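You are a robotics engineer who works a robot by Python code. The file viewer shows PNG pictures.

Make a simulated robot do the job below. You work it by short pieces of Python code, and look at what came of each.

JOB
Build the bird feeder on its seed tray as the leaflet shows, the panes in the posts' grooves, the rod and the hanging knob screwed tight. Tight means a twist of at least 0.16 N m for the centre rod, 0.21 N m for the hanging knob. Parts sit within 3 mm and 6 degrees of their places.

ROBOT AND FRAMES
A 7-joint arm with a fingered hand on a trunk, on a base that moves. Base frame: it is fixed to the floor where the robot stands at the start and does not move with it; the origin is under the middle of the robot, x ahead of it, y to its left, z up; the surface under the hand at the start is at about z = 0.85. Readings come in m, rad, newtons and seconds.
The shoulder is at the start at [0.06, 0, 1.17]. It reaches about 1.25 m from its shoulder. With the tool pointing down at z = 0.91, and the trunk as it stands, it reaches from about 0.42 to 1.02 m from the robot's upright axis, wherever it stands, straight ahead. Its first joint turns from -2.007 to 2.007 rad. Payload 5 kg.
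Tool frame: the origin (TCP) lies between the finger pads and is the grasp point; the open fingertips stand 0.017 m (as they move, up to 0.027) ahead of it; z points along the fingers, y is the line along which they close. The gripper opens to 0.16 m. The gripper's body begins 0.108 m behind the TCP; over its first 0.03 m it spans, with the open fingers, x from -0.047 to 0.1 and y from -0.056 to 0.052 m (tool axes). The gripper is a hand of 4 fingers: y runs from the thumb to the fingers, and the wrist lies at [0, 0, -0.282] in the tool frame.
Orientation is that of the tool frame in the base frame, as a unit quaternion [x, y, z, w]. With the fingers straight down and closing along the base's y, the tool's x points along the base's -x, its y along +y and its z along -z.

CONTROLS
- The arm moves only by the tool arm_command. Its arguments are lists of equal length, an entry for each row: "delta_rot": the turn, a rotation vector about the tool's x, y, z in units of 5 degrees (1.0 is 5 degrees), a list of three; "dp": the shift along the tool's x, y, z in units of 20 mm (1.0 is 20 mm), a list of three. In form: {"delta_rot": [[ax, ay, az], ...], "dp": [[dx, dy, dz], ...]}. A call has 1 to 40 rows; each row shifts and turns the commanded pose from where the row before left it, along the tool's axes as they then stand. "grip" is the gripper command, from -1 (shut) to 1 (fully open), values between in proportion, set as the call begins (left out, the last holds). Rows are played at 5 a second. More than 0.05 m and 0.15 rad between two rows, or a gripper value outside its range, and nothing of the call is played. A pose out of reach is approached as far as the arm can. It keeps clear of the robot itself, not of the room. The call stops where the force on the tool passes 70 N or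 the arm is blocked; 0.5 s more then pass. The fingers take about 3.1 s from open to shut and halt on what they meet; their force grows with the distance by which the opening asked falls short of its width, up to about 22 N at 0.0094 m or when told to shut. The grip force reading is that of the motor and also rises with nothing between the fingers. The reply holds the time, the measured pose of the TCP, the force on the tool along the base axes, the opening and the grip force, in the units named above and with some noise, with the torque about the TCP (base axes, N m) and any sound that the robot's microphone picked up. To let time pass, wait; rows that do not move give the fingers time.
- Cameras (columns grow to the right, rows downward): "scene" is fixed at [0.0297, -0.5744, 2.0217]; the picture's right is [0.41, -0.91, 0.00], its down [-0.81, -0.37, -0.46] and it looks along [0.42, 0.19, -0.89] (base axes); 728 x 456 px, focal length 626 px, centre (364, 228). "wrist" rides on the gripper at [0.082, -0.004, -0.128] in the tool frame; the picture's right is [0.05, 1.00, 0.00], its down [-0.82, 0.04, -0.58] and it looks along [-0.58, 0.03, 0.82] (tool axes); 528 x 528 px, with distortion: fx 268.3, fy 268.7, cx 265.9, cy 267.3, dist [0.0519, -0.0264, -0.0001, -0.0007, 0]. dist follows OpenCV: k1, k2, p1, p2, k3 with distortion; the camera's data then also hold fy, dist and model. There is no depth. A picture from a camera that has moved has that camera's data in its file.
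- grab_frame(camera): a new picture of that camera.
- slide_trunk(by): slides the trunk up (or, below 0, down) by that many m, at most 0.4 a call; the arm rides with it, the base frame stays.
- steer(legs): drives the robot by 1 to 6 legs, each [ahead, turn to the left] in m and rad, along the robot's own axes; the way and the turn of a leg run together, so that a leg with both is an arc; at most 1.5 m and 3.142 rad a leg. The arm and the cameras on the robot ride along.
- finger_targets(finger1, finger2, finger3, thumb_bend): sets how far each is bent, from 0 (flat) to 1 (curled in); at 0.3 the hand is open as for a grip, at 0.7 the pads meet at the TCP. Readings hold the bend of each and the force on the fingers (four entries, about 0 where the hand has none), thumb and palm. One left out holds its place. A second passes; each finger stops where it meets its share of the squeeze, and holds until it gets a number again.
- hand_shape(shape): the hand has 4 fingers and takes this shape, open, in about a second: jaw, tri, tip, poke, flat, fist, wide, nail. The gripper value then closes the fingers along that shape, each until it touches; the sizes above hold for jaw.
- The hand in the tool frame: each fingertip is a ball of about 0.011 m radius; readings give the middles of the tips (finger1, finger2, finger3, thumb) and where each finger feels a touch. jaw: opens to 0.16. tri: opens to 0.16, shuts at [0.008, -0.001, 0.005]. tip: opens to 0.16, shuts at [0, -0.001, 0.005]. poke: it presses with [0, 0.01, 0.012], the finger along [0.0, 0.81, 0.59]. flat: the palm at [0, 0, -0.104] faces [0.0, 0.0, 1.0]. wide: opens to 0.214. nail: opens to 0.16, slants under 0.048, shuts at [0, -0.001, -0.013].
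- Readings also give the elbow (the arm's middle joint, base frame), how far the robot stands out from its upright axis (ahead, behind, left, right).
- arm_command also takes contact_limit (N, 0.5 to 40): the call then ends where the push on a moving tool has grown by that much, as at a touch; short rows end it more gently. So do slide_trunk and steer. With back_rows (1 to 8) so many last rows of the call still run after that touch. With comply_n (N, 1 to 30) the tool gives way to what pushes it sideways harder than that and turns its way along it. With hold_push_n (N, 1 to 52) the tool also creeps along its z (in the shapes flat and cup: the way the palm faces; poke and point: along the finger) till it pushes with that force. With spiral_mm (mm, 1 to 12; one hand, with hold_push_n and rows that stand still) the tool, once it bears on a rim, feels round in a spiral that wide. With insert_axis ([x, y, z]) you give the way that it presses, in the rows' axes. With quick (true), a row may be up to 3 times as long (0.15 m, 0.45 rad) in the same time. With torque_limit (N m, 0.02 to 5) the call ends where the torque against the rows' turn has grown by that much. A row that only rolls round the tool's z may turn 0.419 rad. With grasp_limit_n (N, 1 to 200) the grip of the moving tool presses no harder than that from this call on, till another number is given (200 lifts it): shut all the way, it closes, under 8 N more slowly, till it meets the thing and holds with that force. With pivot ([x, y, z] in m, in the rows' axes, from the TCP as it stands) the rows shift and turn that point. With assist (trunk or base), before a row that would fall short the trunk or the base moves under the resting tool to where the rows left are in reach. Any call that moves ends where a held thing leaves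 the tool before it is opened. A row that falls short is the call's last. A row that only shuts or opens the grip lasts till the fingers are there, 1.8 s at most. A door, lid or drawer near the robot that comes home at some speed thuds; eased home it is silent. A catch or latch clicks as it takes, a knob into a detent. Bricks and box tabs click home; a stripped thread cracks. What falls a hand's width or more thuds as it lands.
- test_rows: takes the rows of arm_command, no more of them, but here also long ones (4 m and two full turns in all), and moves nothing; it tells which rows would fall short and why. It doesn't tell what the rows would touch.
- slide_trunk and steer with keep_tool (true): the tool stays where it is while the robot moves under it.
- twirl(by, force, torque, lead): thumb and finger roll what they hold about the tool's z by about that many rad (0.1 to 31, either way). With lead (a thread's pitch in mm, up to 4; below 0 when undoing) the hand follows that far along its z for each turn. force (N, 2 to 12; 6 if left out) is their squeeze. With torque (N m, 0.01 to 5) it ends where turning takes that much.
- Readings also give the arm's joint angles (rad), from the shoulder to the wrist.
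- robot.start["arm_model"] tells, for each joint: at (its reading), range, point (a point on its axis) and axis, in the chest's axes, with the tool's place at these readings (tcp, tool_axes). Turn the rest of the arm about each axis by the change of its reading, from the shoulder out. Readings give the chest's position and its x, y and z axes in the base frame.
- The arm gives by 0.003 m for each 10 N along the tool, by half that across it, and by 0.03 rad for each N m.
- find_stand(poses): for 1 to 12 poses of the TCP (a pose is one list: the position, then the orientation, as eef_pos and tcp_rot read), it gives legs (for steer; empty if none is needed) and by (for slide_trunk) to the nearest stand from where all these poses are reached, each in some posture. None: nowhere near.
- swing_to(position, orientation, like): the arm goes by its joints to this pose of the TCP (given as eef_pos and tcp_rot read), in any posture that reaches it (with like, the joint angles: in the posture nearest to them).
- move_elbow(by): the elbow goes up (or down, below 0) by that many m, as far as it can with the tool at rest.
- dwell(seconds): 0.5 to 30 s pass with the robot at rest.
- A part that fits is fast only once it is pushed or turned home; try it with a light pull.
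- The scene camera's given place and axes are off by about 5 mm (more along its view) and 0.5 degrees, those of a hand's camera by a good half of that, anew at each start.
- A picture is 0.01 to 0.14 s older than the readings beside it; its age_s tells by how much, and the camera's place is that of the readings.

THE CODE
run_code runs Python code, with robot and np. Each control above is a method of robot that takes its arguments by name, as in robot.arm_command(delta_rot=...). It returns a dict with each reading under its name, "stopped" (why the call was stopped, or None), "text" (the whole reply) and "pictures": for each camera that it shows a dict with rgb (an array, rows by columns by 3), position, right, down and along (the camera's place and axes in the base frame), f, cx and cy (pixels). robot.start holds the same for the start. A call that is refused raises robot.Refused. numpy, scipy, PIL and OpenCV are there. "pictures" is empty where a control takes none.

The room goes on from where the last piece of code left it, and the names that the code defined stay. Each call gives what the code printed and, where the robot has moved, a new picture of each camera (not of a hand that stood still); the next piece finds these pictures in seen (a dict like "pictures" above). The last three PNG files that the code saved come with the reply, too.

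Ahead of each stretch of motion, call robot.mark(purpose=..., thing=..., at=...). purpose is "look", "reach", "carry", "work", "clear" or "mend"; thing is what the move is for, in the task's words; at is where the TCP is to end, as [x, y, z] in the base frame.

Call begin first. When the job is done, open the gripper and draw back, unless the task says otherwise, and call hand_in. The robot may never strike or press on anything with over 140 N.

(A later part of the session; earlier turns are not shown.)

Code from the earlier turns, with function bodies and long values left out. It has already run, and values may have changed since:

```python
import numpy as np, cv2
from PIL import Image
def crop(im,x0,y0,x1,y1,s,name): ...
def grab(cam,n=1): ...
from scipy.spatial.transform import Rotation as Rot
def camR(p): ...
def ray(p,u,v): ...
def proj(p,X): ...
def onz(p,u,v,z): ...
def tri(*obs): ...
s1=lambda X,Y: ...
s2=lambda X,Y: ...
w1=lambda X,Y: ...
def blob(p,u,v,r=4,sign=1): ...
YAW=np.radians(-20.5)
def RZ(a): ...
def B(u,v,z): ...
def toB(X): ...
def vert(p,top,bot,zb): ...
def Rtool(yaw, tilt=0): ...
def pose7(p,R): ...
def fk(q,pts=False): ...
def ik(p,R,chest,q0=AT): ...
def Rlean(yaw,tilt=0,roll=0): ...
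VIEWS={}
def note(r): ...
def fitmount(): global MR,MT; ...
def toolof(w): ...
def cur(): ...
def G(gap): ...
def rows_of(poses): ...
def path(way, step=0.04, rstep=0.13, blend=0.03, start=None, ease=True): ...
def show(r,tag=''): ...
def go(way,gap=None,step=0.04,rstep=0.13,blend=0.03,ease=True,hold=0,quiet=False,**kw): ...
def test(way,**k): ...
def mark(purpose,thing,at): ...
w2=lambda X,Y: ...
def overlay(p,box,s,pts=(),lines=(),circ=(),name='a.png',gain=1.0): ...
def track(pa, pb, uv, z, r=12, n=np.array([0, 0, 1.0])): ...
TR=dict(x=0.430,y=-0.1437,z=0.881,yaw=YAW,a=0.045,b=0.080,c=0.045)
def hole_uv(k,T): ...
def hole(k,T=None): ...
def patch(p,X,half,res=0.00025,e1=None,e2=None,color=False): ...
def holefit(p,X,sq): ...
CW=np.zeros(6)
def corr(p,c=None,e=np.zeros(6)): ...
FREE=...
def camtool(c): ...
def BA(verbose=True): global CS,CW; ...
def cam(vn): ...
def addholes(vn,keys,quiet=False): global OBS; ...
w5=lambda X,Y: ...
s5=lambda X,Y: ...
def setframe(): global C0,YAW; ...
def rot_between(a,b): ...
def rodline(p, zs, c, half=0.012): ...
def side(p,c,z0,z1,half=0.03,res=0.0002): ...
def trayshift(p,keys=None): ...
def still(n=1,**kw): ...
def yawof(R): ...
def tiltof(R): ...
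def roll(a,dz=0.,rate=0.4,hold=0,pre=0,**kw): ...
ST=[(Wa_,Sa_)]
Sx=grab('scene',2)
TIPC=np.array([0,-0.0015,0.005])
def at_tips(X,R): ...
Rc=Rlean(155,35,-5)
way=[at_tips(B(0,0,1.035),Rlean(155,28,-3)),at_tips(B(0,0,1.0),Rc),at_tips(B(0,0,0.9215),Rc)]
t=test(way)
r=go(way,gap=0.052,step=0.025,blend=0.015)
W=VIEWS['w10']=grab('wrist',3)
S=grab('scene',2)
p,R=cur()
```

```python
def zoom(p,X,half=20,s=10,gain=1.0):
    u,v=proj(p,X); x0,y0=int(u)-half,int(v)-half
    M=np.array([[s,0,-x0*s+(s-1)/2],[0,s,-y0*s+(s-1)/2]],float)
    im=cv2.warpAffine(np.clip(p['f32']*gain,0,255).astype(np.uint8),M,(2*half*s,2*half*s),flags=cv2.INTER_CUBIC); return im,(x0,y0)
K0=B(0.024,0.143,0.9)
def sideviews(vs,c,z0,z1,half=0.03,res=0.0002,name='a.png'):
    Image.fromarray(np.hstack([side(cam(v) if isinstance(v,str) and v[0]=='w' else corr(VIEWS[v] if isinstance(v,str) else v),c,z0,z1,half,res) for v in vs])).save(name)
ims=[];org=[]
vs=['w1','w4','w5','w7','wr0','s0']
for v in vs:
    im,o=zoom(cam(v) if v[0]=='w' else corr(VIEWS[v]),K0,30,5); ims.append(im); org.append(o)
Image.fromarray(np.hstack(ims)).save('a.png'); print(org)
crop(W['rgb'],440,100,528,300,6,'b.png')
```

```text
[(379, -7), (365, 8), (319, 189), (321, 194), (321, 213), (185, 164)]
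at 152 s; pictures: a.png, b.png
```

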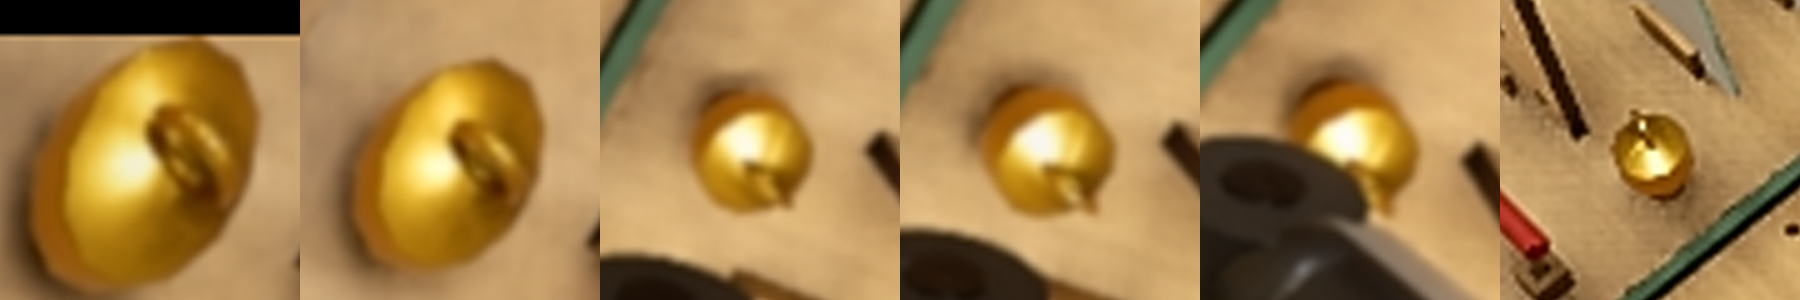

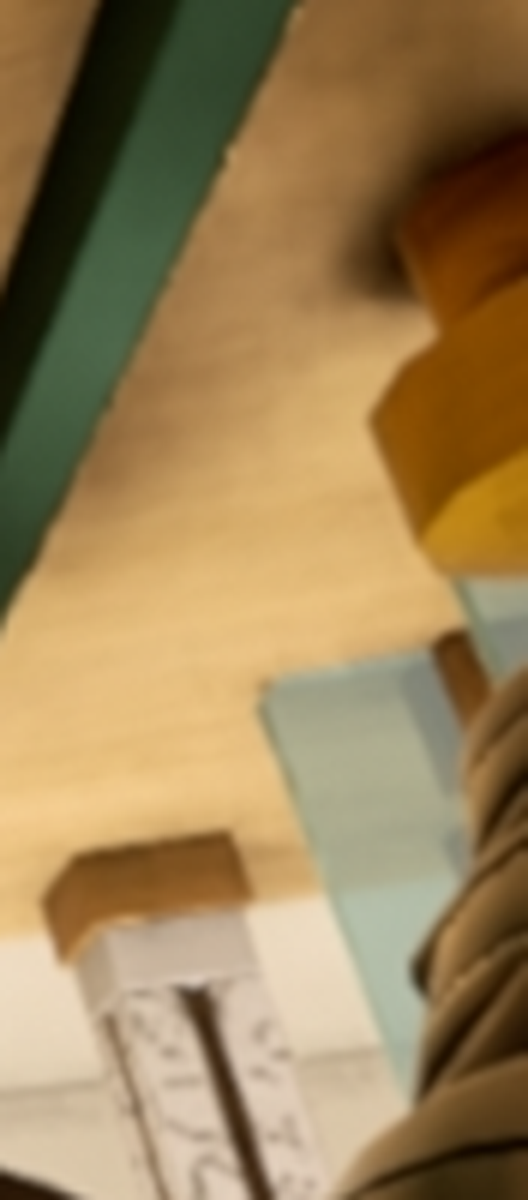

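```python
def pk(i,X,Y,s=5,w=300): return (org[i][0]+(X-i*w)/s,org[i][1]+Y/s)
CV=lambda v: cam(v) if v[0]=='w' else corr(VIEWS[v])
for n,o in [('ring base',[(0,168,143),(1,468,146),(2,755,171),(3,1058,174),(5,1646,143)]),('ring top',[(0,216,170),(1,512,174),(2,788,205),(3,1093,210),(5,1636,113)]),('cap',[(0,163,161),(1,462,165),(2,756,160),(3,1058,163),(5,1652,148)])]:
    X,res=tri(*[(CV(vs[i]),*pk(i,a,b)) for i,a,b in o]); print(n,toB(X),np.round(res,4))
```

```text
ring base [0.0243 0.1416 0.9105] [0.0005 0.0002 0.0004 0.0002 0.0011]
ring top [0.0265 0.1483 0.9219] [0.0017 0.0006 0.0011 0.0006 0.0009]
cap [0.0249 0.1448 0.9015] [0.0005 0.0002 0.0005 0.0005 0.001 ]
at 152 s; pictures: none, as the robot has not moved
```

```python
mark('work','centre rod',at_tips(B(0,0,0.919),Rc)[0])
r=go([at_tips(B(0,0,0.919),Rc)],gap=0,step=0.005,hold=5); print(r.get('touch'))
def turn_about(c,deg,step=2.0,start=None,dz=0,**kw):
    p,R=start or cur(); n=int(np.ceil(abs(deg)/step)); poses=[]
    for k in range(n+1):
        Q=RZ(np.radians(deg*k/n)); poses.append((c+Q@(p-c)+[0,0,dz*k/n],Q@R))
    return note(robot.arm_command(**rows_of(poses),**kw))
y0=yawof(cur()[1])
r=turn_about(hole('c'),-40,step=1.5,torque_limit=0.2); show(r); print(yawof(cur()[1])-y0)
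```

```text
t 154.0 stop: None | B [-0.0003  0.0006  0.9226] F [-1.6, -2.3, -0.1] M [0.01, 0.01, 0.02] gap 0.0253 gf 21.9 ff [0.0, 19.2, 0.0, 0.0, 21.7, 0.0] q [-0.63  0.7  -0.85  2.39 -0.44 -0.3  -0.31]
    {'mean force': [-0.87, -1.3, 0.1], 'touch': [None, [-0.0011, 0.0142, 0.0051], None, [0.0005, -0.0159, 0.0044]], "joints allow a turn about the tool's z of": [5.934, -3.84]}
[None, [-0.0011, 0.0142, 0.0051], None, [0.0005, -0.0159, 0.0044]]
 t 159.1 stop: stopped in row 11: the torque grew by the amount asked; the commanded pose is now the measured one | B [-0.0024  0.0032  0.9234] F [-1.2, -1.7, 0.3] M [-0.02, 0.02, 0.12] gap 0.0249 gf 22.2 ff [0.0, 20.9, 0.1, 0.1, 21.8, 0.0] q [-0.7   0.73 -0.86  2.33 -0.28 -0.11 -0.19]
    {'touch': [None, [-0.0009, 0.0143, 0.005], None, [-0.0001, -0.016, 0.0038]], "joints allow a turn about the tool's z of": [4.887, -4.189], 'stopped in row 11': 'the torque grew by the amount asked; the commanded pose is now the measured one'}
-13.724722622606237
at 159 s; pictures: scene, wrist
```

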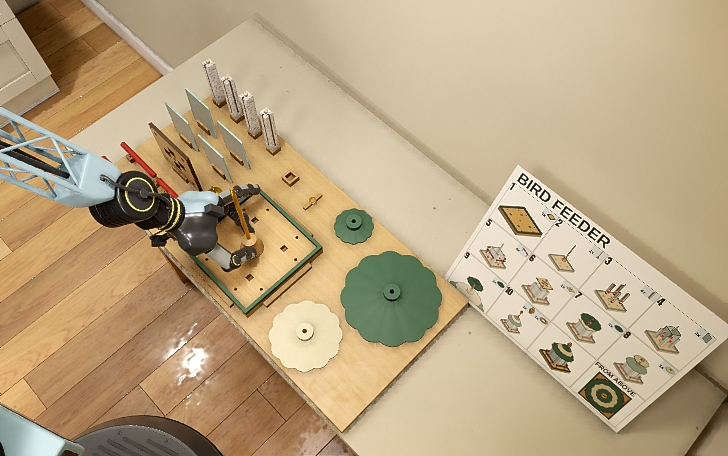

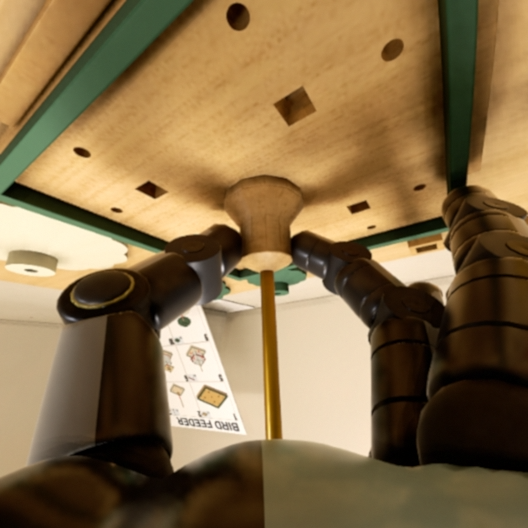

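```python
def meanM(n=5):
    rs=[still(1) for i in range(n)]; M=np.array([r['moment'] for r in rs]); F=np.array([r['force'] for r in rs]); return M[:,2],M.mean(0),F.mean(0)
r=turn_about(hole('c'),-5,step=1.0,torque_limit=0.2); show(r); print(meanM(4), yawof(cur()[1])-y0)
print(trayshift(corr(grab('scene',2))))
```

```text
t 160.7 stop: None | B [-0.0014  0.0032  0.9231] F [-0.3, -0.8, 1.3] M [-0.05, 0.03, 0.21] gap 0.0249 gf 22.0 ff [0.0, 22.1, 0.0, 0.0, 21.6, 0.0] q [-0.72  0.75 -0.87  2.31 -0.24 -0.04 -0.15]
    {'touch': [None, [-0.0008, 0.0131, 0.0061], None, [-0.0002, -0.0157, 0.0048]], "joints allow a turn about the tool's z of": [4.887, -4.189]}
(array([0.24, 0.29, 0.26, 0.28]), array([-0.04  ,  0.0475,  0.2675]), array([ 0.3 , -0.05,  0.75])) -18.17485006340334
(array([0.2022, 0.4599]), np.float64(-0.31857286595912515), 9, np.float64(0.4185765110206634))
at 162 s; pictures: scene, wrist
```

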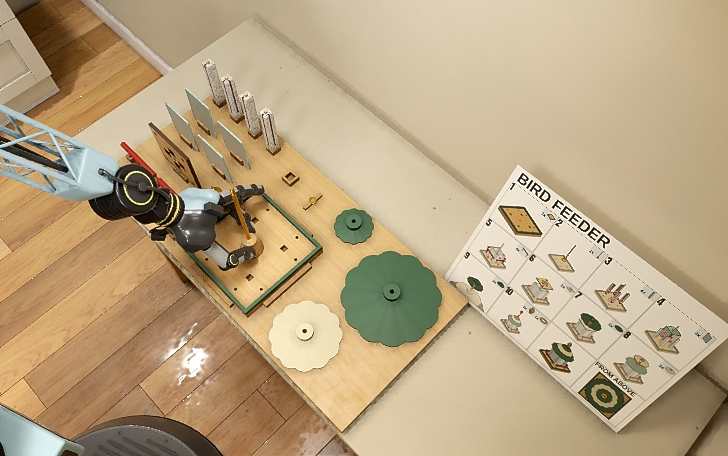

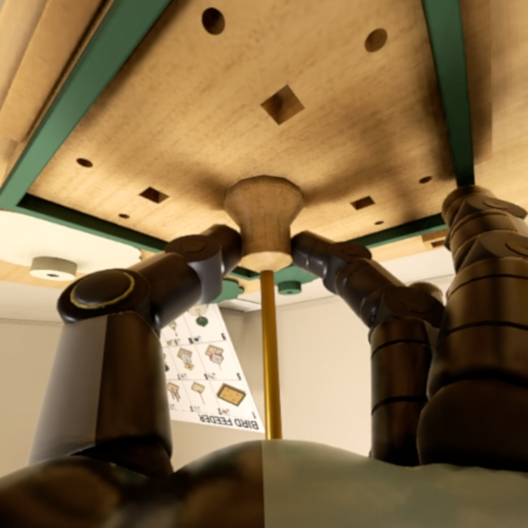

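```python
CT=camtool(CW)
def onx(u,v,x):
    o,d=ray(CT,u,v); return o+d*(x-o[0])/d[0]
print('closed: thumb dist',onx(214,245,0.012),'knuckle',onx(127,285,0.015),'finger dist',onx(331,249,0.011),'knuckle',onx(399,300,0.013))
print('gap25: thumb dist',onx(186,245,0.012),'knuckle',onx(97,288,0.015),'finger dist',onx(350,252,0.011),'knuckle',onx(420,305,0.013))
print('gap52: thumb dist',onx(167,246,0.012),'knuckle',onx(72,293,0.015),'finger dist',onx(370,252,0.011),'knuckle',onx(437,312,0.013))
vs=['w4','w5','w7','wr0','w9','s0']; ims=[];org=[]
for v in vs:
    im,o=zoom(CV(v),B(0.2,0.22,0.99),50,6); ims.append(im); org.append(o)
Image.fromarray(np.vstack([np.hstack(ims[:3]),np.hstack(ims[3:])])).save('a.png'); print(org)
```

```text
closed: thumb dist [ 0.012  -0.0279 -0.0135] knuckle [ 0.015  -0.054  -0.0501] finger dist [ 0.011   0.0314 -0.0107] knuckle [ 0.013   0.0495 -0.0503]
gap25: thumb dist [ 0.012  -0.0413 -0.0147] knuckle [ 0.015  -0.0635 -0.0523] finger dist [ 0.011   0.0406 -0.0129] knuckle [ 0.013   0.0565 -0.0527]
gap52: thumb dist [ 0.012  -0.0498 -0.0165] knuckle [ 0.015  -0.0704 -0.0555] finger dist [ 0.011   0.051  -0.0121] knuckle [ 0.013   0.0611 -0.0561]
[(329, 205), (292, 309), (297, 322), (273, 339), (26, 287), (199, 48)]
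at 162 s; pictures: a.png
```

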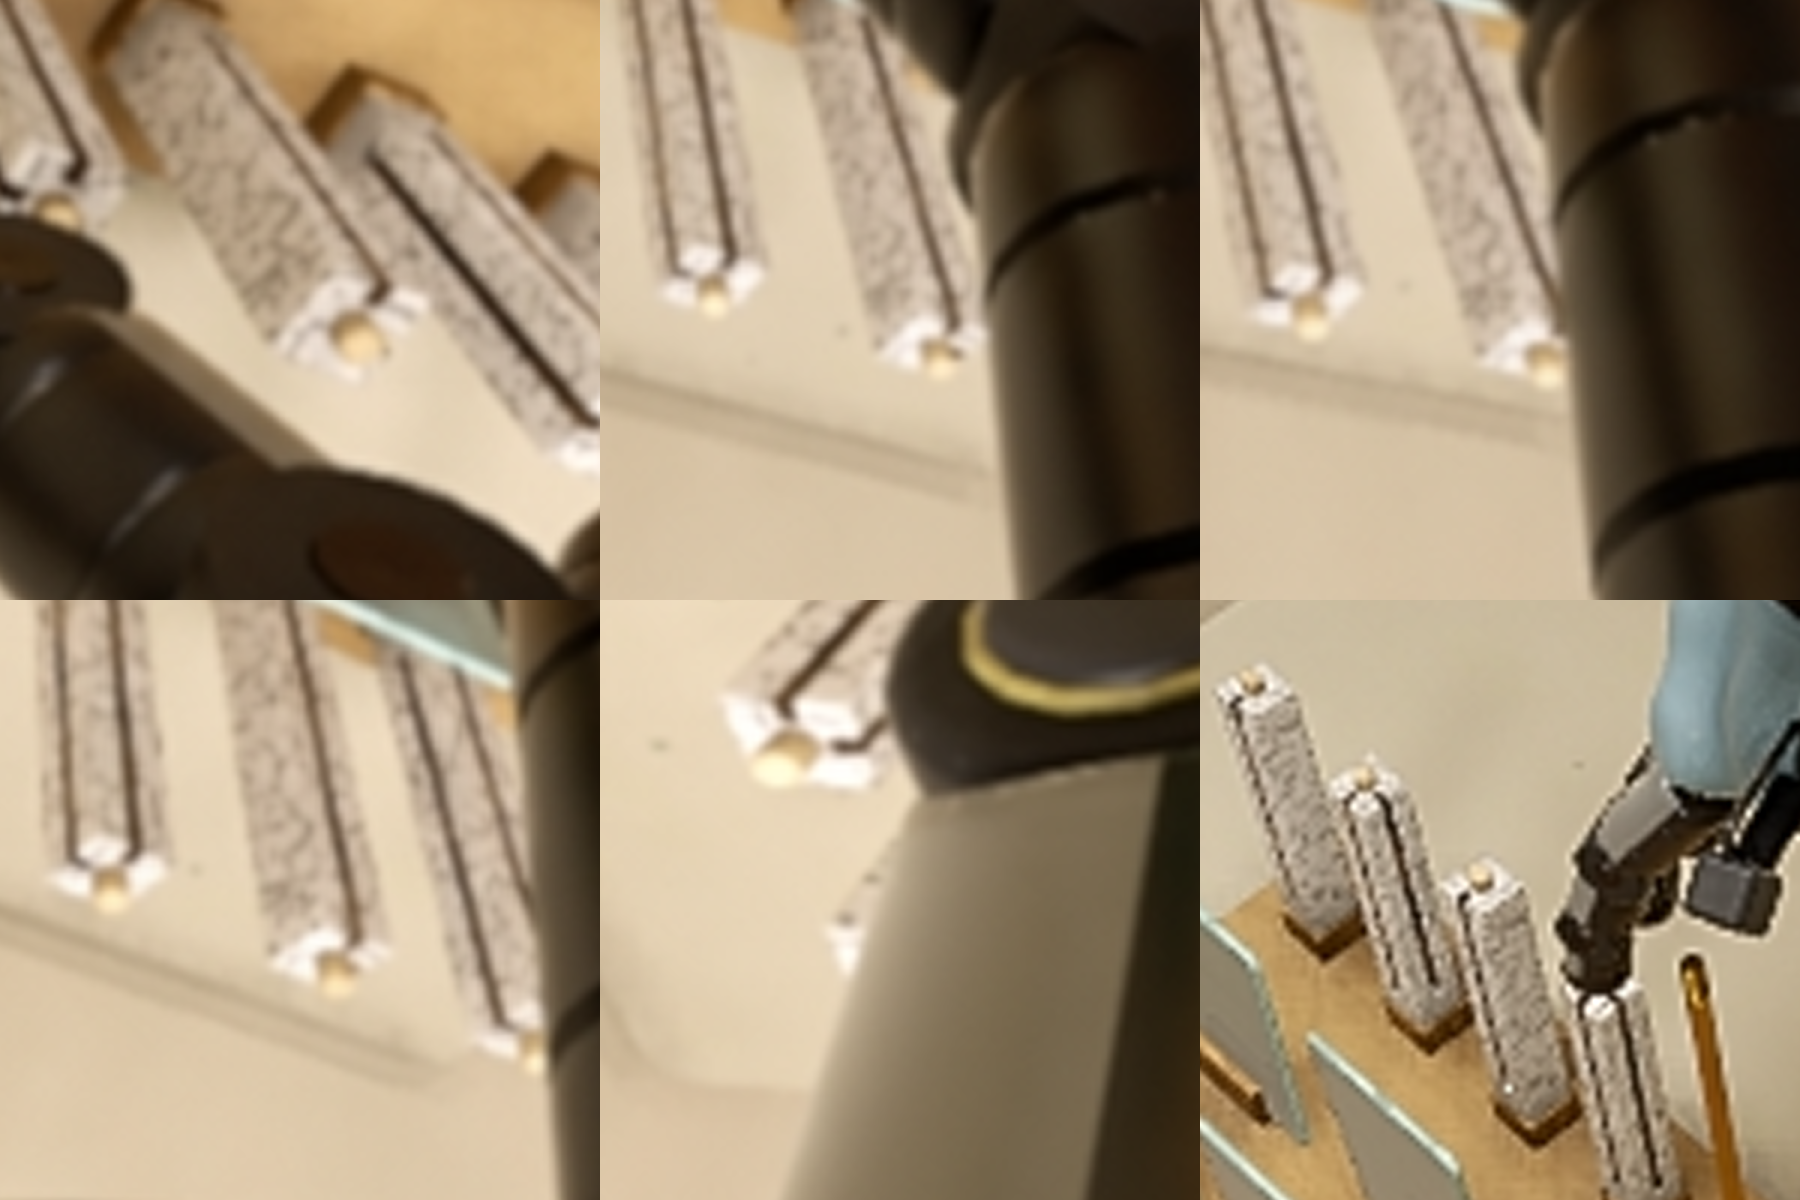

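```python
def pk2(i,X,Y,s=6,w=600): return (org[i][0]+(X%w)/s,org[i][1]+(Y%w)/s)
PP={}
for n,o in [('P4',[(1,712,303),(2,1312,324),(3,110,897),(4,778,768)]),('P3',[(0,360,343),(1,940,363),(2,1549,370),(3,338,981),(5,1481,879)]),('P2',[(3,535,1056),(5,1365,779)])]:
    ob=[(CV(vs[i]),*pk2(i,a,b)) for i,a,b in o]+([(CV('w0'),*w1(962,996))] if n=='P4' else [])
    X,res=tri(*ob); print(n,toB(X),np.round(res,4)); PP[n]=X
print('P1',toB(onz(CV('s0'),*pk2(5,1252,684),PP['P3'][2])))
def box(c,hu,hv,z0,z1,R=None):
    R=RZ(YAW) if R is None else R; c=np.array([c[0],c[1],0.]); q=[(1,1),(1,-1),(-1,-1),(-1,1),(1,1)]
    L=[[c+R@np.array([a*hu,b*hv,0])+[0,0,z] for a,b in q] for z in (z0,z1)]
    return L+[[L[0][i],L[1][i]] for i in range(4)]
L=box(PP['P4'],0.011,0.011,0.88,0.99)+box(PP['P3'],0.011,0.011,0.88,0.99)
a=overlay(CV('wr0'),(265,295,345,410),9,lines=L,name=None); b=overlay(CV('w9'),(30,215,145,330),9,lines=L,name=None)
Image.fromarray(np.hstack([a,b])).save('a.png')
```

```text
P4 [0.1942 0.1577 1.0107] [0.0003 0.0002 0.0001 0.0004 0.0004]
P3 [0.1944 0.2203 1.0098] [0.0006 0.0003 0.0004 0.0009 0.0012]
P2 [0.1938 0.2805 1.0107] [0.0002 0.0002]
P1 [0.1937 0.3427 1.0098]
at 162 s; pictures: a.png
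```

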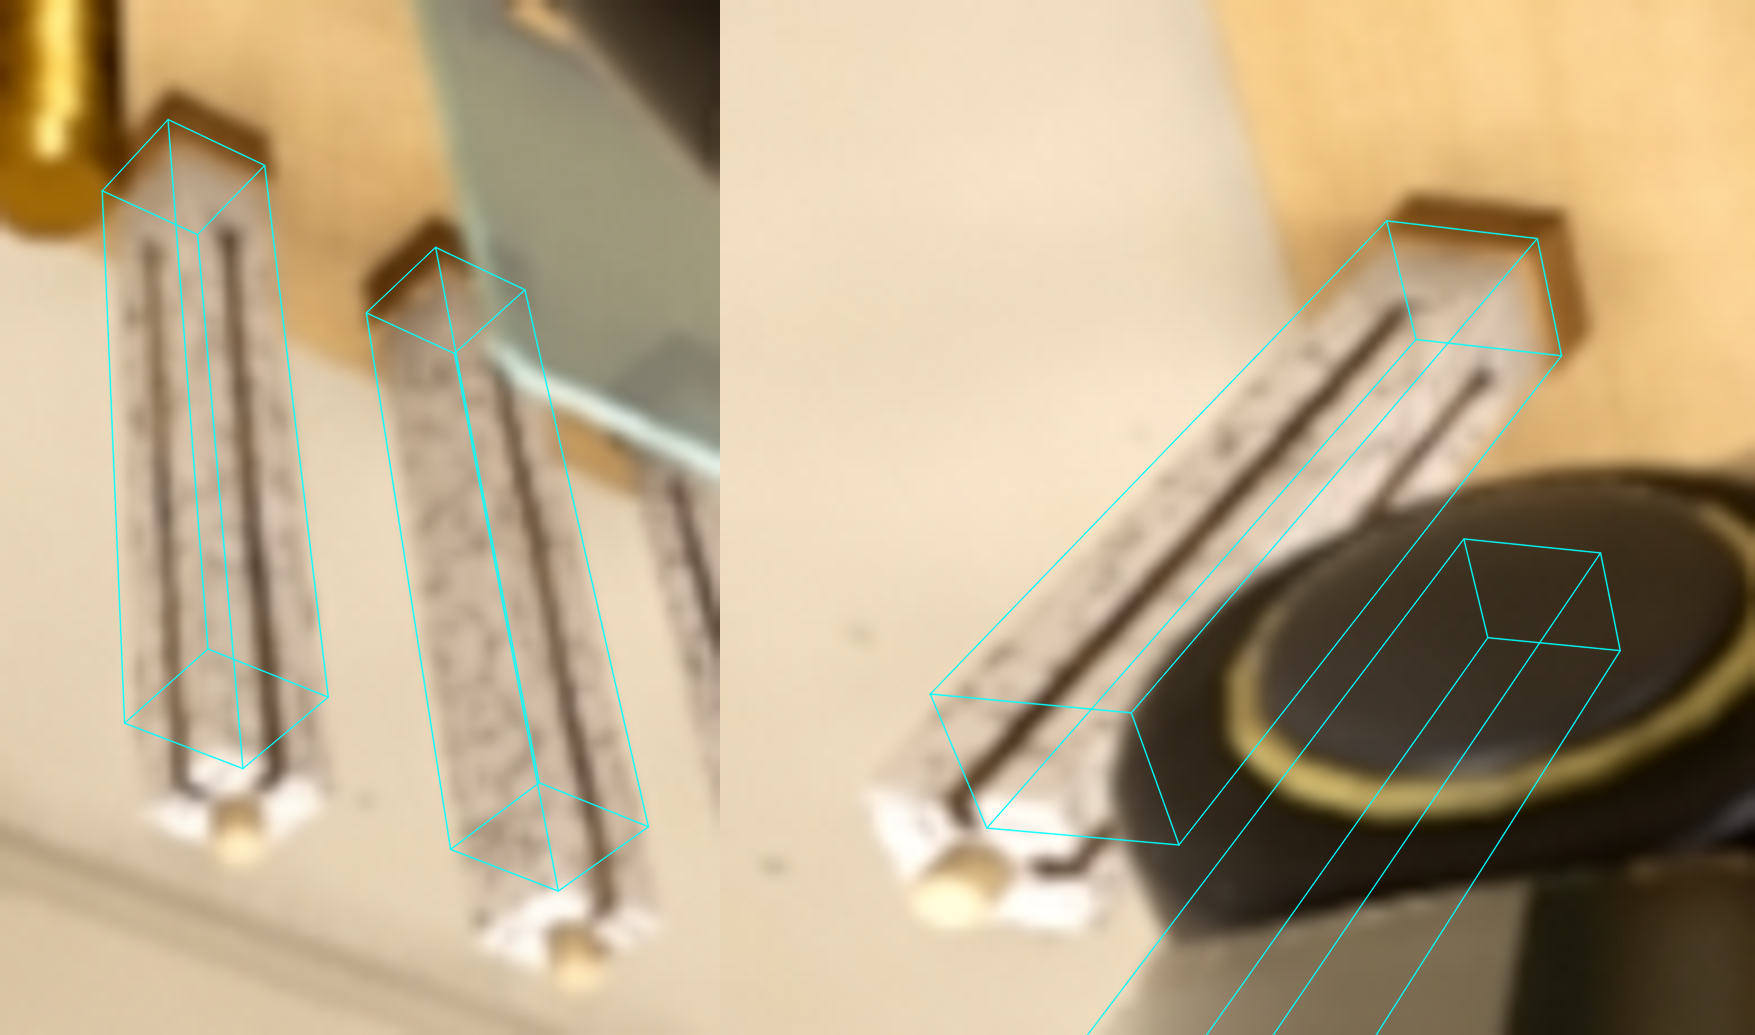

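```python
Sc=CV('s0')
for k in ('G3R','G3L','G4R'): print(k,toB(FREE[k]))
for n,a,b in [('G1',(574,291),(708,410)),('G2',(452,373),(587,497)),('G3',(768,484),(908,606)),('G4',(653,568),(795,700))]:
    print(n,toB(onz(Sc,*s1(*a),0.981)),toB(onz(Sc,*s1(*b),0.981)))
print('ceil',toB(onz(Sc,*s1(358,498),0.992)),toB(onz(Sc,*s1(587,713),0.992)))
def seg(a,b,ra,rb,n=5): return [(np.array(a)+(np.array(b)-np.array(a))*t,ra+(rb-ra)*t) for t in np.linspace(0,1,n)]
def hand(gap,shape='tip',closed=False):
    S=[]
    ch=[((0,-0.0125-gap/2,0.004),.011),((0,-0.028-0.44*gap,-0.0145),.013),((0,-0.054-0.33*gap,-0.052),.016),((0,-0.04,-0.115),.018)]
    for (a,ra),(b,rb) in zip(ch[:-1],ch[1:]): S+=[('thumb',)+s for s in seg(a,b,ra,rb,6)]
    for x in ([0] if shape=='tip' else [0.03,0,-0.03]):
        ch=[((x,0.0095+gap/2,0.0064),.011),((x,0.031+0.39*gap,-0.012),.012),((x,0.05+0.23*gap,-0.053),.014),((x,0.04,-0.115),.015)]
        for (a,ra),(b,rb) in zip(ch[:-1],ch[1:]): S+=[('finger',)+s for s in seg(a,b,ra,rb,6)]
    if shape=='tip':
        for x in (0.03,-0.03): S+=[('idle',)+s for s in seg((x,0.106,0.001) if closed else (x,0.122,-0.011),(x,0.04,-0.115),.011,.015,10)]
    for x in np.linspace(-0.037,0.037,6):
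        for y in np.linspace(-0.046,0.042,6):
            for z in (-0.114,-0.14,-0.165):
                if z==-0.114 or abs(x)>0.03 or abs(y)>0.04: S.append(('palm',np.array([x,y,z]),0.011))
    S+=[('cam',np.array([0.086,-0.004,-0.135]),0.022),('cam',np.array([0.06,-0.004,-0.15]),0.015)]+[('wrist',)+s for s in seg((0,0,-0.19),(0,0,-0.3),0.05,0.065,4)]
    return [s[0] for s in S],np.array([s[1] for s in S]),np.array([s[2] for s in S])
WORLD={'board':(0.05,0,0.35,0.5,0.8,0.872),'tray':(0,0,0.1,0.1,0.87,0.889),'rod':(0,0,0.0035,0.0035,0.88,1.119),'cone':(0,0,0.016,0.016,0.88,0.935),
 'rim1':(0.097,0,0.004,0.1,0.87,0.897),'rim2':(-0.097,0,0.004,0.1,0.87,0.897),'rim3':(0,0.097,0.1,0.004,0.87,0.897),'rim4':(0,-0.097,0.1,0.004,0.87,0.897),
 'P4':(0.1942,0.1577,0.0105,0.0105,0.87,1.004),'P3':(0.1942,0.2197,0.0105,0.0105,0.87,1.004),'P2':(0.194,0.281,0.0105,0.0105,0.87,1.004),'P1':(0.194,0.3427,0.0105,0.0105,0.87,1.004),
 'G1':(0.1235,0.305,0.002,0.039,0.87,0.981),'G2':(0.072,0.305,0.002,0.039,0.87,0.981),'G3':(0.1215,0.192,0.002,0.039,0.87,0.981),'G4':(0.071,0.192,0.002,0.039,0.87,0.981),
 'ceil':(0.016,0.253,0.005,0.064,0.87,0.995),'knob':(0.0247,0.1445,0.016,0.016,0.87,0.923),'perches':(-0.065,0.26,0.032,0.125,0.87,0.915),'wall':(0.6,0,0.165,1,0.8,2),'roofs':(0.05,-0.25,0.19,0.125,0.87,0.905)}
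for k in ('P1','P2','P3','P4'): WORLD[k+'pin']=WORLD[k][:2]+(0.003,0.003,0.99,1.011)
def clear(poses,gap,held=None,skip=(),shape='tip',closed=False,top=4):
    nm,C,r=hand(gap,shape,closed)
    if held is not None: nm=nm+['held']*len(held[0]); C=np.vstack([C,held[0]]); r=np.r_[r,held[1]]
    dense=[]
    for (p0,R0),(p1,R1) in zip(poses[:-1],poses[1:]):
        rv=Rot.from_matrix(R0.T@R1).as_rotvec()
        dense+=[(p0+(p1-p0)*t,R0@Rot.from_rotvec(rv*t).as_matrix()) for t in (0,.25,.5,.75)]
    dense.append(poses[-1]); best={}; nm=np.array(nm)
    for i,(p,R) in enumerate(dense):
        X=toB(p+C@R.T)
        for k,(u,v,hu,hv,z0,z1) in WORLD.items():
            q=np.abs(X-[u,v,(z0+z1)/2])-[hu,hv,(z1-z0)/2]; d=np.linalg.norm(np.maximum(q,0),axis=1)+np.minimum(q.max(1),0)-r
            for part in set(nm):
                if k in skip or (k,part) in skip: continue
                m=d[nm==part].min()
                if m<best.get((k,part),(9,))[0]: best[(k,part)]=(m,i/4)
    print('clearance:',[(k[0],str(k[1]),round(v[0]*1000),v[1]) for k,v in sorted(best.items(),key=lambda t:t[1][0])[:top]],'rows',len(poses)-1)
RP=lambda yaw: Rlean(yaw,12,-3.4)
for k,y in [('P4',90),('P3',0),('P2',90),('P1',0)]:
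    clear([at_tips(B(*WORLD[k][:2],0.993),RP(y))],0.032,skip=(k,k+'pin')+(('P4','P4pin') if k=='P3' else ()))
for k,y in [('sA',90),('sB',0),('sD',180),('sC',270)]: clear([at_tips(hole(k)+[0,0,0.109],RP(y))],0.032)
way=[at_tips(B(-0.035,0.035,0.985),Rlean(135,33,-5)),at_tips(B(0.0,0.10,1.06),Rlean(115,22,-4)),at_tips(B(0.1942,0.1577,1.06),RP(90)),at_tips(B(0.1942,0.1577,1.03),RP(90))]
clear(path(way),0.045,skip=('cone',)); print(test(way)['text'])
```

```text
G3R [0.1218 0.154  0.9796]
G3L [0.1218 0.2291 0.9796]
G4R [0.0714 0.1556 0.9764]
G1 [0.1265 0.3428 0.981 ] [0.1269 0.268  0.981 ]
G2 [0.0739 0.3438 0.981 ] [0.0742 0.2679 0.981 ]
G3 [0.1215 0.2284 0.981 ] [0.1226 0.1553 0.981 ]
G4 [0.0716 0.2284 0.981 ] [0.0715 0.1526 0.981 ]
ceil [0.0158 0.3139 0.992 ] [0.0168 0.1896 0.992 ]
clearance: [('G3', 'thumb', 28, 0.0), ('P3', 'finger', 43, 0.0), ('P3', 'thumb', 43, 0.0), ('P3pin', 'finger', 53, 0.0)] rows 0
clearance: [('P2', 'thumb', -2, 0.0), ('P2pin', 'thumb', 0, 0.0), ('P1', 'thumb', 46, 0.0), ('P1pin', 'thumb', 48, 0.0)] rows 0
clearance: [('G1', 'thumb', 26, 0.0), ('P3', 'thumb', 42, 0.0), ('P3', 'finger', 42, 0.0), ('P1', 'finger', 43, 0.0)] rows 0
clearance: [('P2', 'finger', -1, 0.0), ('P2pin', 'finger', 3, 0.0), ('P3', 'idle', 12, 0.0), ('P3pin', 'idle', 13, 0.0)] rows 0
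clearance: [('rod', 'palm', 18, 0.0), ('rod', 'thumb', 31, 0.0), ('cone', 'thumb', 57, 0.0), ('P4', 'idle', 60, 0.0)] rows 0
clearance: [('rod', 'palm', 19, 0.0), ('rod', 'thumb', 32, 0.0), ('cone', 'thumb', 57, 0.0), ('rod', 'wrist', 62, 0.0)] rows 0
clearance: [('rod', 'palm', 19, 0.0), ('rod', 'thumb', 32, 0.0), ('ceil', 'idle', 39, 0.0), ('cone', 'thumb', 57, 0.0)] rows 0
clearance: [('rod', 'palm', 19, 0.0), ('rod', 'thumb', 32, 0.0), ('cone', 'thumb', 58, 0.0), ('rod', 'wrist', 62, 0.0)] rows 0
clearance: [('knob', 'idle', 5, 0.75), ('rod', 'thumb', 17, 0.25), ('tray', 'thumb', 17, 0.0), ('rod', 'finger', 18, 0.0)] rows 14
every row is in reach
fingertips at the last pose, as now bent (base frame): [[0.774, -0.076, 1.032], [0.691, -0.077, 1.031], [0.754, -0.131, 1.045], [0.647, -0.061, 1.03]]
at 162 s; pictures: scene, wrist
```

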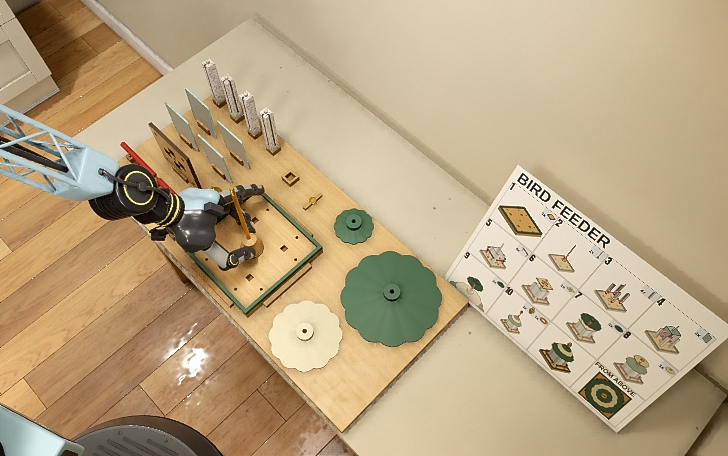

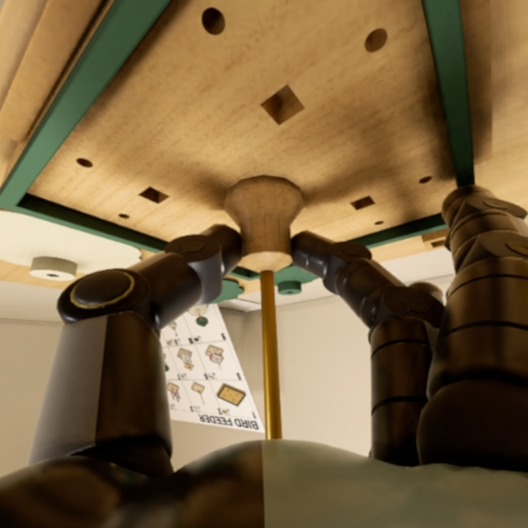

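```python
def go(way,gap=None,step=0.04,rstep=0.13,blend=0.03,ease=True,hold=0,pre=0,quiet=False,start=None,**kw):
    poses=path(way,step,rstep,blend,ease=ease,start=start); poses=[poses[0]]*pre+poses+[poses[-1]]*hold
    if gap is not None: kw['grip']=G(gap)
    while len(poses)>1:
        r=note(robot.arm_command(**rows_of(poses[:41]),**kw)); poses=poses[40:]
        if r['stopped']: break
    if not quiet: show(r)
    return r
def show(r,tag=''):
    p,R=cur()
    print(tag,'t',r['t'],'stop:',(r['stopped'] or '')[:70],'| tips',toB(p+R@TIPC),'yaw %.1f'%yawof(R),'F',r['force'],'M',r['moment'],'gap',r['finger_gap'],'ff',r['finger forces'],'q',np.round(r['joint angles'],2))
    ex={k:v for k,v in r.items() if k not in robot.start and k not in('pictures','touch') and not k.startswith(('joints allow','stopped in'))}
    if ex: print('   ',ex)
way=[at_tips(B(-0.004,0.002,0.965),Rlean(137,35,-5)),at_tips(B(-0.03,0.04,1.02),Rlean(130,30,-5)),at_tips(B(0.02,0.11,1.065),Rlean(112,21,-4)),at_tips(B(0.18,0.1577,1.06),RP(90)),at_tips(B(0.1942,0.1577,1.03),RP(90))]
clear(path(way),0.04,skip=('cone',))
mark('clear','centre rod',way[1][0])
r=still(1,grip=G(0.04))
mark('reach','post',way[-1][0])
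r=go(way)
W=VIEWS['w11']=grab('wrist',3); S=VIEWS['s11']=grab('scene',3); print(trayshift(corr(S)))
p,R=cur()
_=overlay(corr(W),(170,110,370,330),6,lines=box(B(0.1942,0.1577,0),0.01,0.01,0.884,1.004),pts=[p+R@TIPC,B(0.1942,0.1577,1.0105)])
```

```text
clearance: [('knob', 'idle', 7, 0.0), ('rod', 'thumb', 15, 0.0), ('rod', 'finger', 15, 1.0), ('tray', 'thumb', 18, 0.0)] rows 13
 t 166.5 stop:  | tips [0.1923 0.158  1.0305] yaw 89.7 F [-0.1, -0.3, -0.9] M [0.01, -0.03, 0.02] gap 0.0417 ff [0.0, 0.0, 0.0, 0.1, 0.0, 0.1] q [-0.37  0.88 -0.68  1.3   0.32  1.1   0.1 ]
(array([0.2225, 0.1505]), np.float64(-0.307716259162485), 11, np.float64(0.11323561969959656))
at 167 s; pictures: scene, wrist, a.png
```

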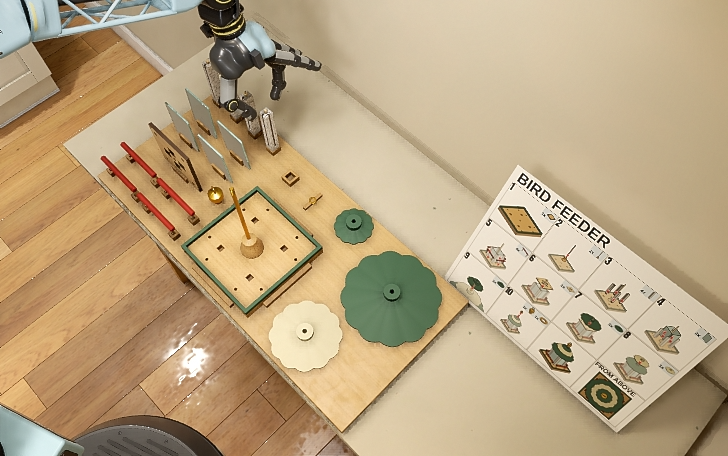

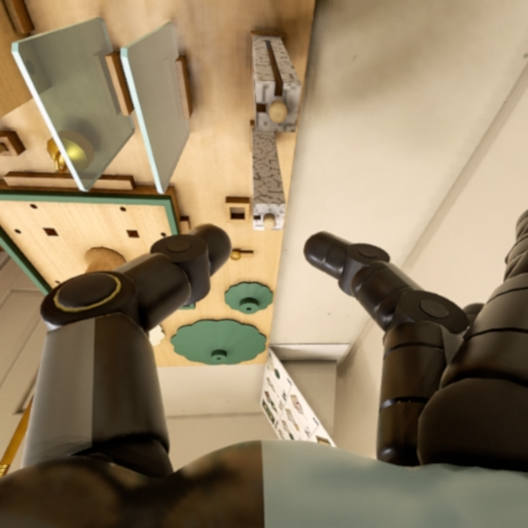

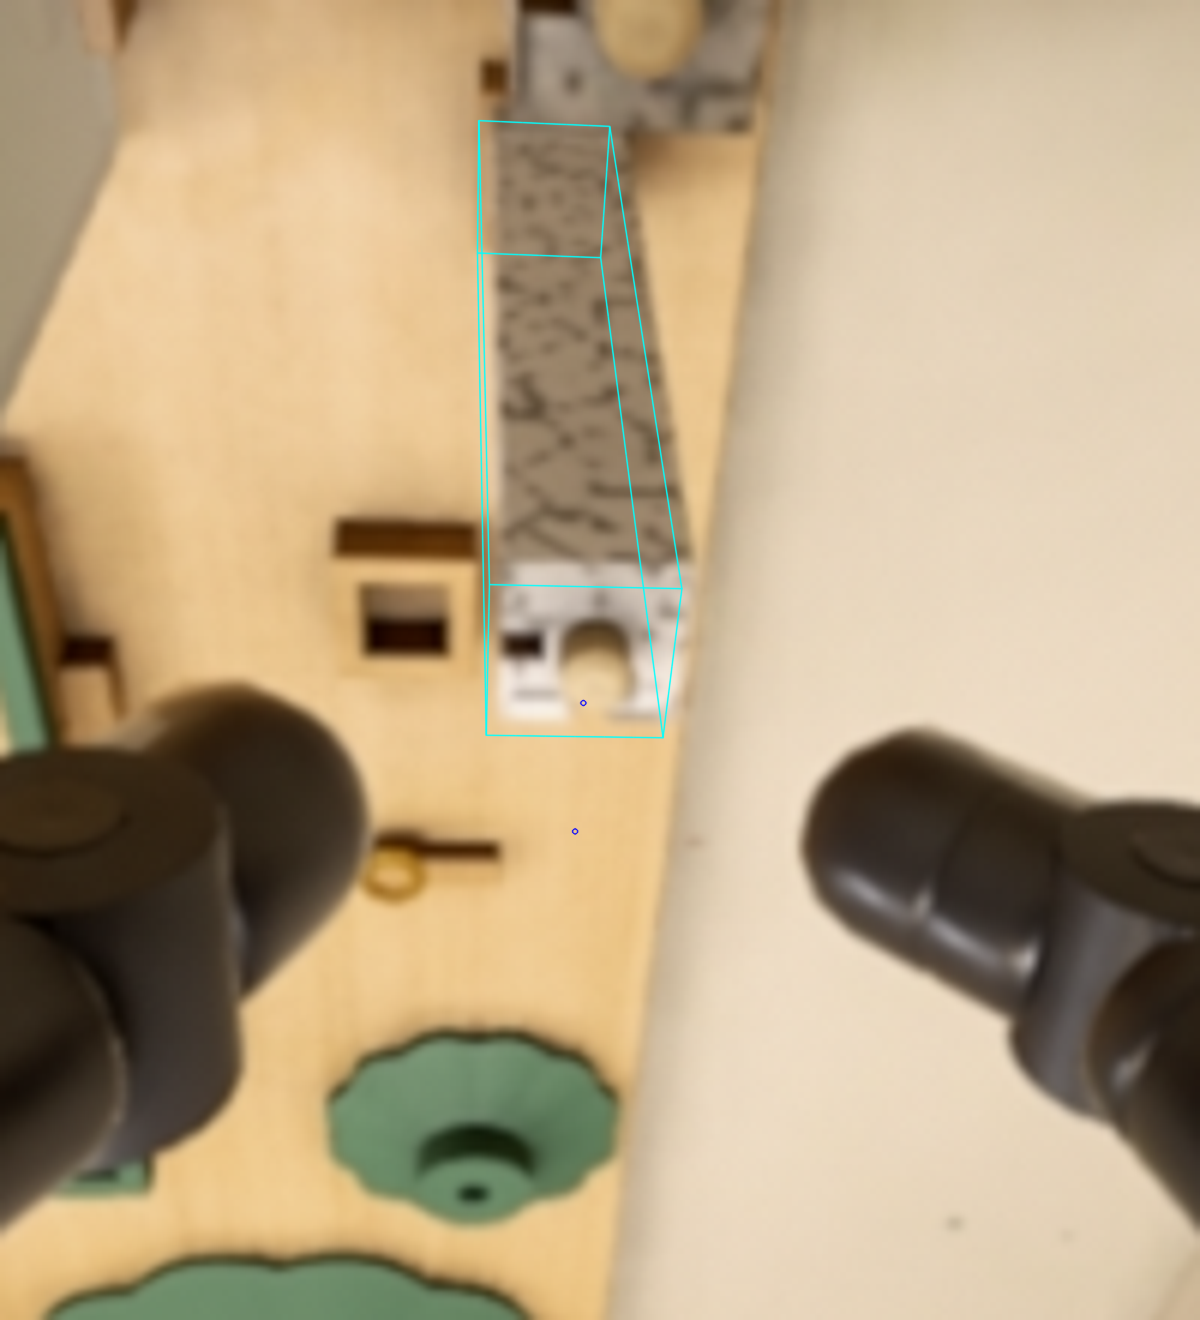

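```python
Wc=corr(W); cs=[toB(onz(Wc,170+a/6,110+b/6,1.004)) for a,b in [(503,562),(692,562),(678,718),(500,718)]]; print(np.array(cs)); c=np.mean(cs,0); print(c)
Rg=RP(90)
tgt=at_tips(B(c[0]-0.0005,c[1]-0.001,0.992),Rg)
mark('reach','post',tgt[0])
r=go([tgt],gap=0.034,step=0.015)
r=still(1,grip=-1); show(r); print(r['touch'],r['fingertips'])
W=VIEWS['w12']=grab('wrist',3); p,R=cur(); PG=(p,R)
_=overlay(corr(W),(170,110,370,330),6,lines=box(B(c[0],c[1],0),0.01,0.01,0.884,1.004),pts=[p+R@TIPC])
```

```text
[[0.1855 0.1705 1.004 ]
 [0.2049 0.1709 1.004 ]
 [0.2056 0.1506 1.004 ]
 [0.1857 0.1502 1.004 ]]
[0.1954 0.1605 1.004 ]
 t 168.0 stop:  | tips [0.1942 0.1581 0.9918] yaw 90.0 F [0.2, -0.5, -0.3] M [0.02, 0.0, 0.01] gap 0.0337 ff [0.0, 0.0, 0.1, 0.0, 0.0, 0.0] q [-0.36  0.92 -0.66  1.32  0.33  1.05  0.1 ]
 t 169.8 stop:  | tips [0.1951 0.1603 0.9912] yaw 89.9 F [-0.5, -0.6, 0.3] M [0.01, -0.03, 0.01] gap 0.0167 ff [0.0, 19.7, 0.0, 0.0, 19.8, 0.1] q [-0.36  0.92 -0.65  1.31  0.33  1.05  0.1 ]
    {'mean force': [0.02, -0.16, 0.16]}
[None, [-0.0005, 0.0097, 0.0045], None, [-0.0006, -0.01, 0.0041]] [[0.0299, 0.1083, -0.0015], [0.0008, 0.0172, 0.0057], [-0.0295, 0.1082, -0.0027], [0.0001, -0.0205, 0.0032]]
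at 170 s; pictures: scene, wrist, a.png
```

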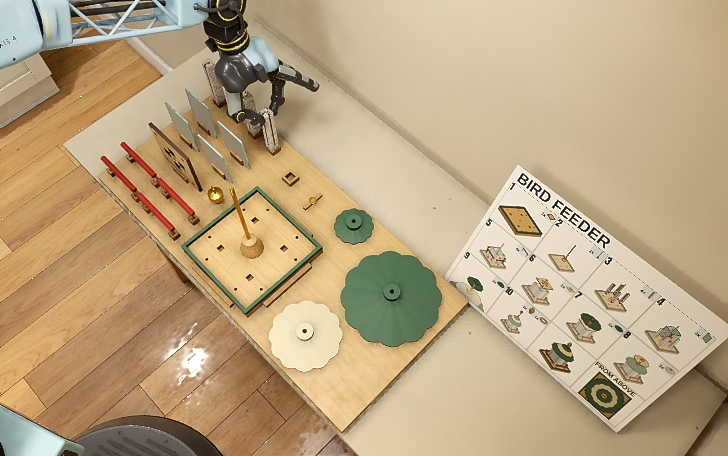

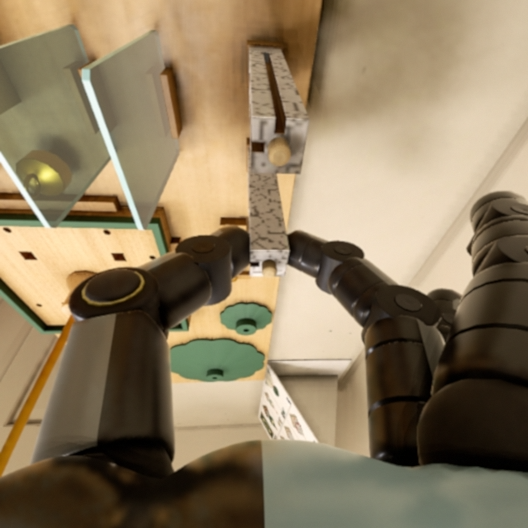

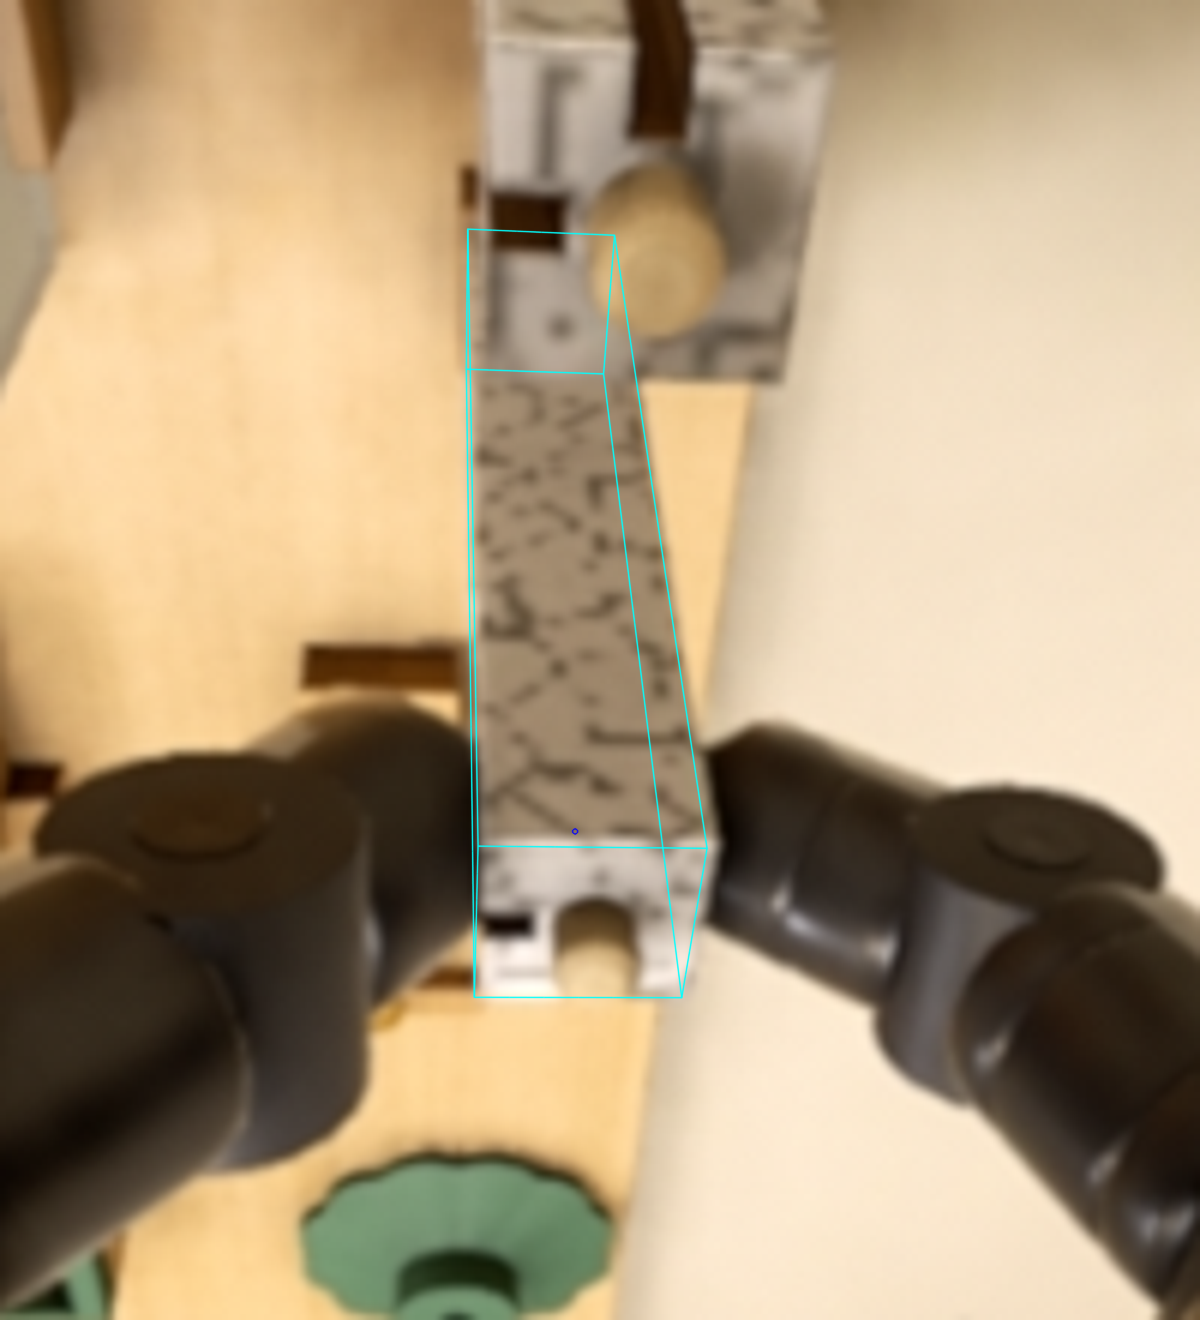

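```python
def heldpost(R,ztip=0.992):
    C=[TIPC+R.T@np.array([0,0,z-ztip]) for z in np.linspace(0.88,0.995,12)]; return np.array(C),np.full(12,0.012)
# the tray has settled slightly: keep the old fit for the old views, and use the new pose from here on
TR0=dict(TR); d,a,_,_=trayshift(corr(VIEWS['s11'])); TR['x'],TR['y']=B(d[0]/1000,d[1]/1000,0)[:2]; TR['yaw']+=np.radians(a)
DY=np.degrees(TR['yaw']-YAW); print(DY)
p,R=cur(); t0=toB(p+R@TIPC)
way=[at_tips(B(t0[0],t0[1],1.04),Rg),at_tips(B(0.16,0.11,1.045),Rg),at_tips(hole('sA')+[0,0,0.15],RP(90+DY)),at_tips(hole('sA')+[0,0,0.129],RP(90+DY))]
clear(path(way,0.03,blend=0.015),0.017,held=heldpost(Rg),skip=('P4','P4pin',('board','held')),closed=True)
mark('carry','post',way[-1][0])
r=go(way,step=0.03,blend=0.015)
W=VIEWS['w13']=grab('wrist',4); S=VIEWS['s13']=grab('scene',3); p,R=cur()
_=overlay(corr(W),(220,110,320,290),8,lines=box(hole('sA'),0.01,0.01,0.91,1.03,RZ(TR['yaw']))+box(hole('sA'),0.006,0.006,0.889,0.889,RZ(TR['yaw'])))
_=overlay(corr(S),(215,160,295,240),12,lines=box(hole('sA'),0.01,0.01,0.91,1.03,RZ(TR['yaw'])),name='b.png')
```

```text
-0.29103531766584706
clearance: [('tray', 'held', 5, 11.0), ('rim1', 'held', 20, 7.5), ('rim3', 'held', 24, 6.75), ('rod', 'palm', 25, 11.0)] rows 11
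 t 172.4 stop:  | tips [0.048  0.0435 1.0211] yaw 90.1 F [0.0, 0.4, -1.1] M [-0.01, -0.03, 0.01] gap 0.0167 ff [0.0, 19.4, 0.0, 0.1, 19.6, 0.1] q [-0.47  0.61 -0.75  1.85  0.26  0.81 -0.01]
at 172 s; pictures: scene, wrist, a.png, b.png
```

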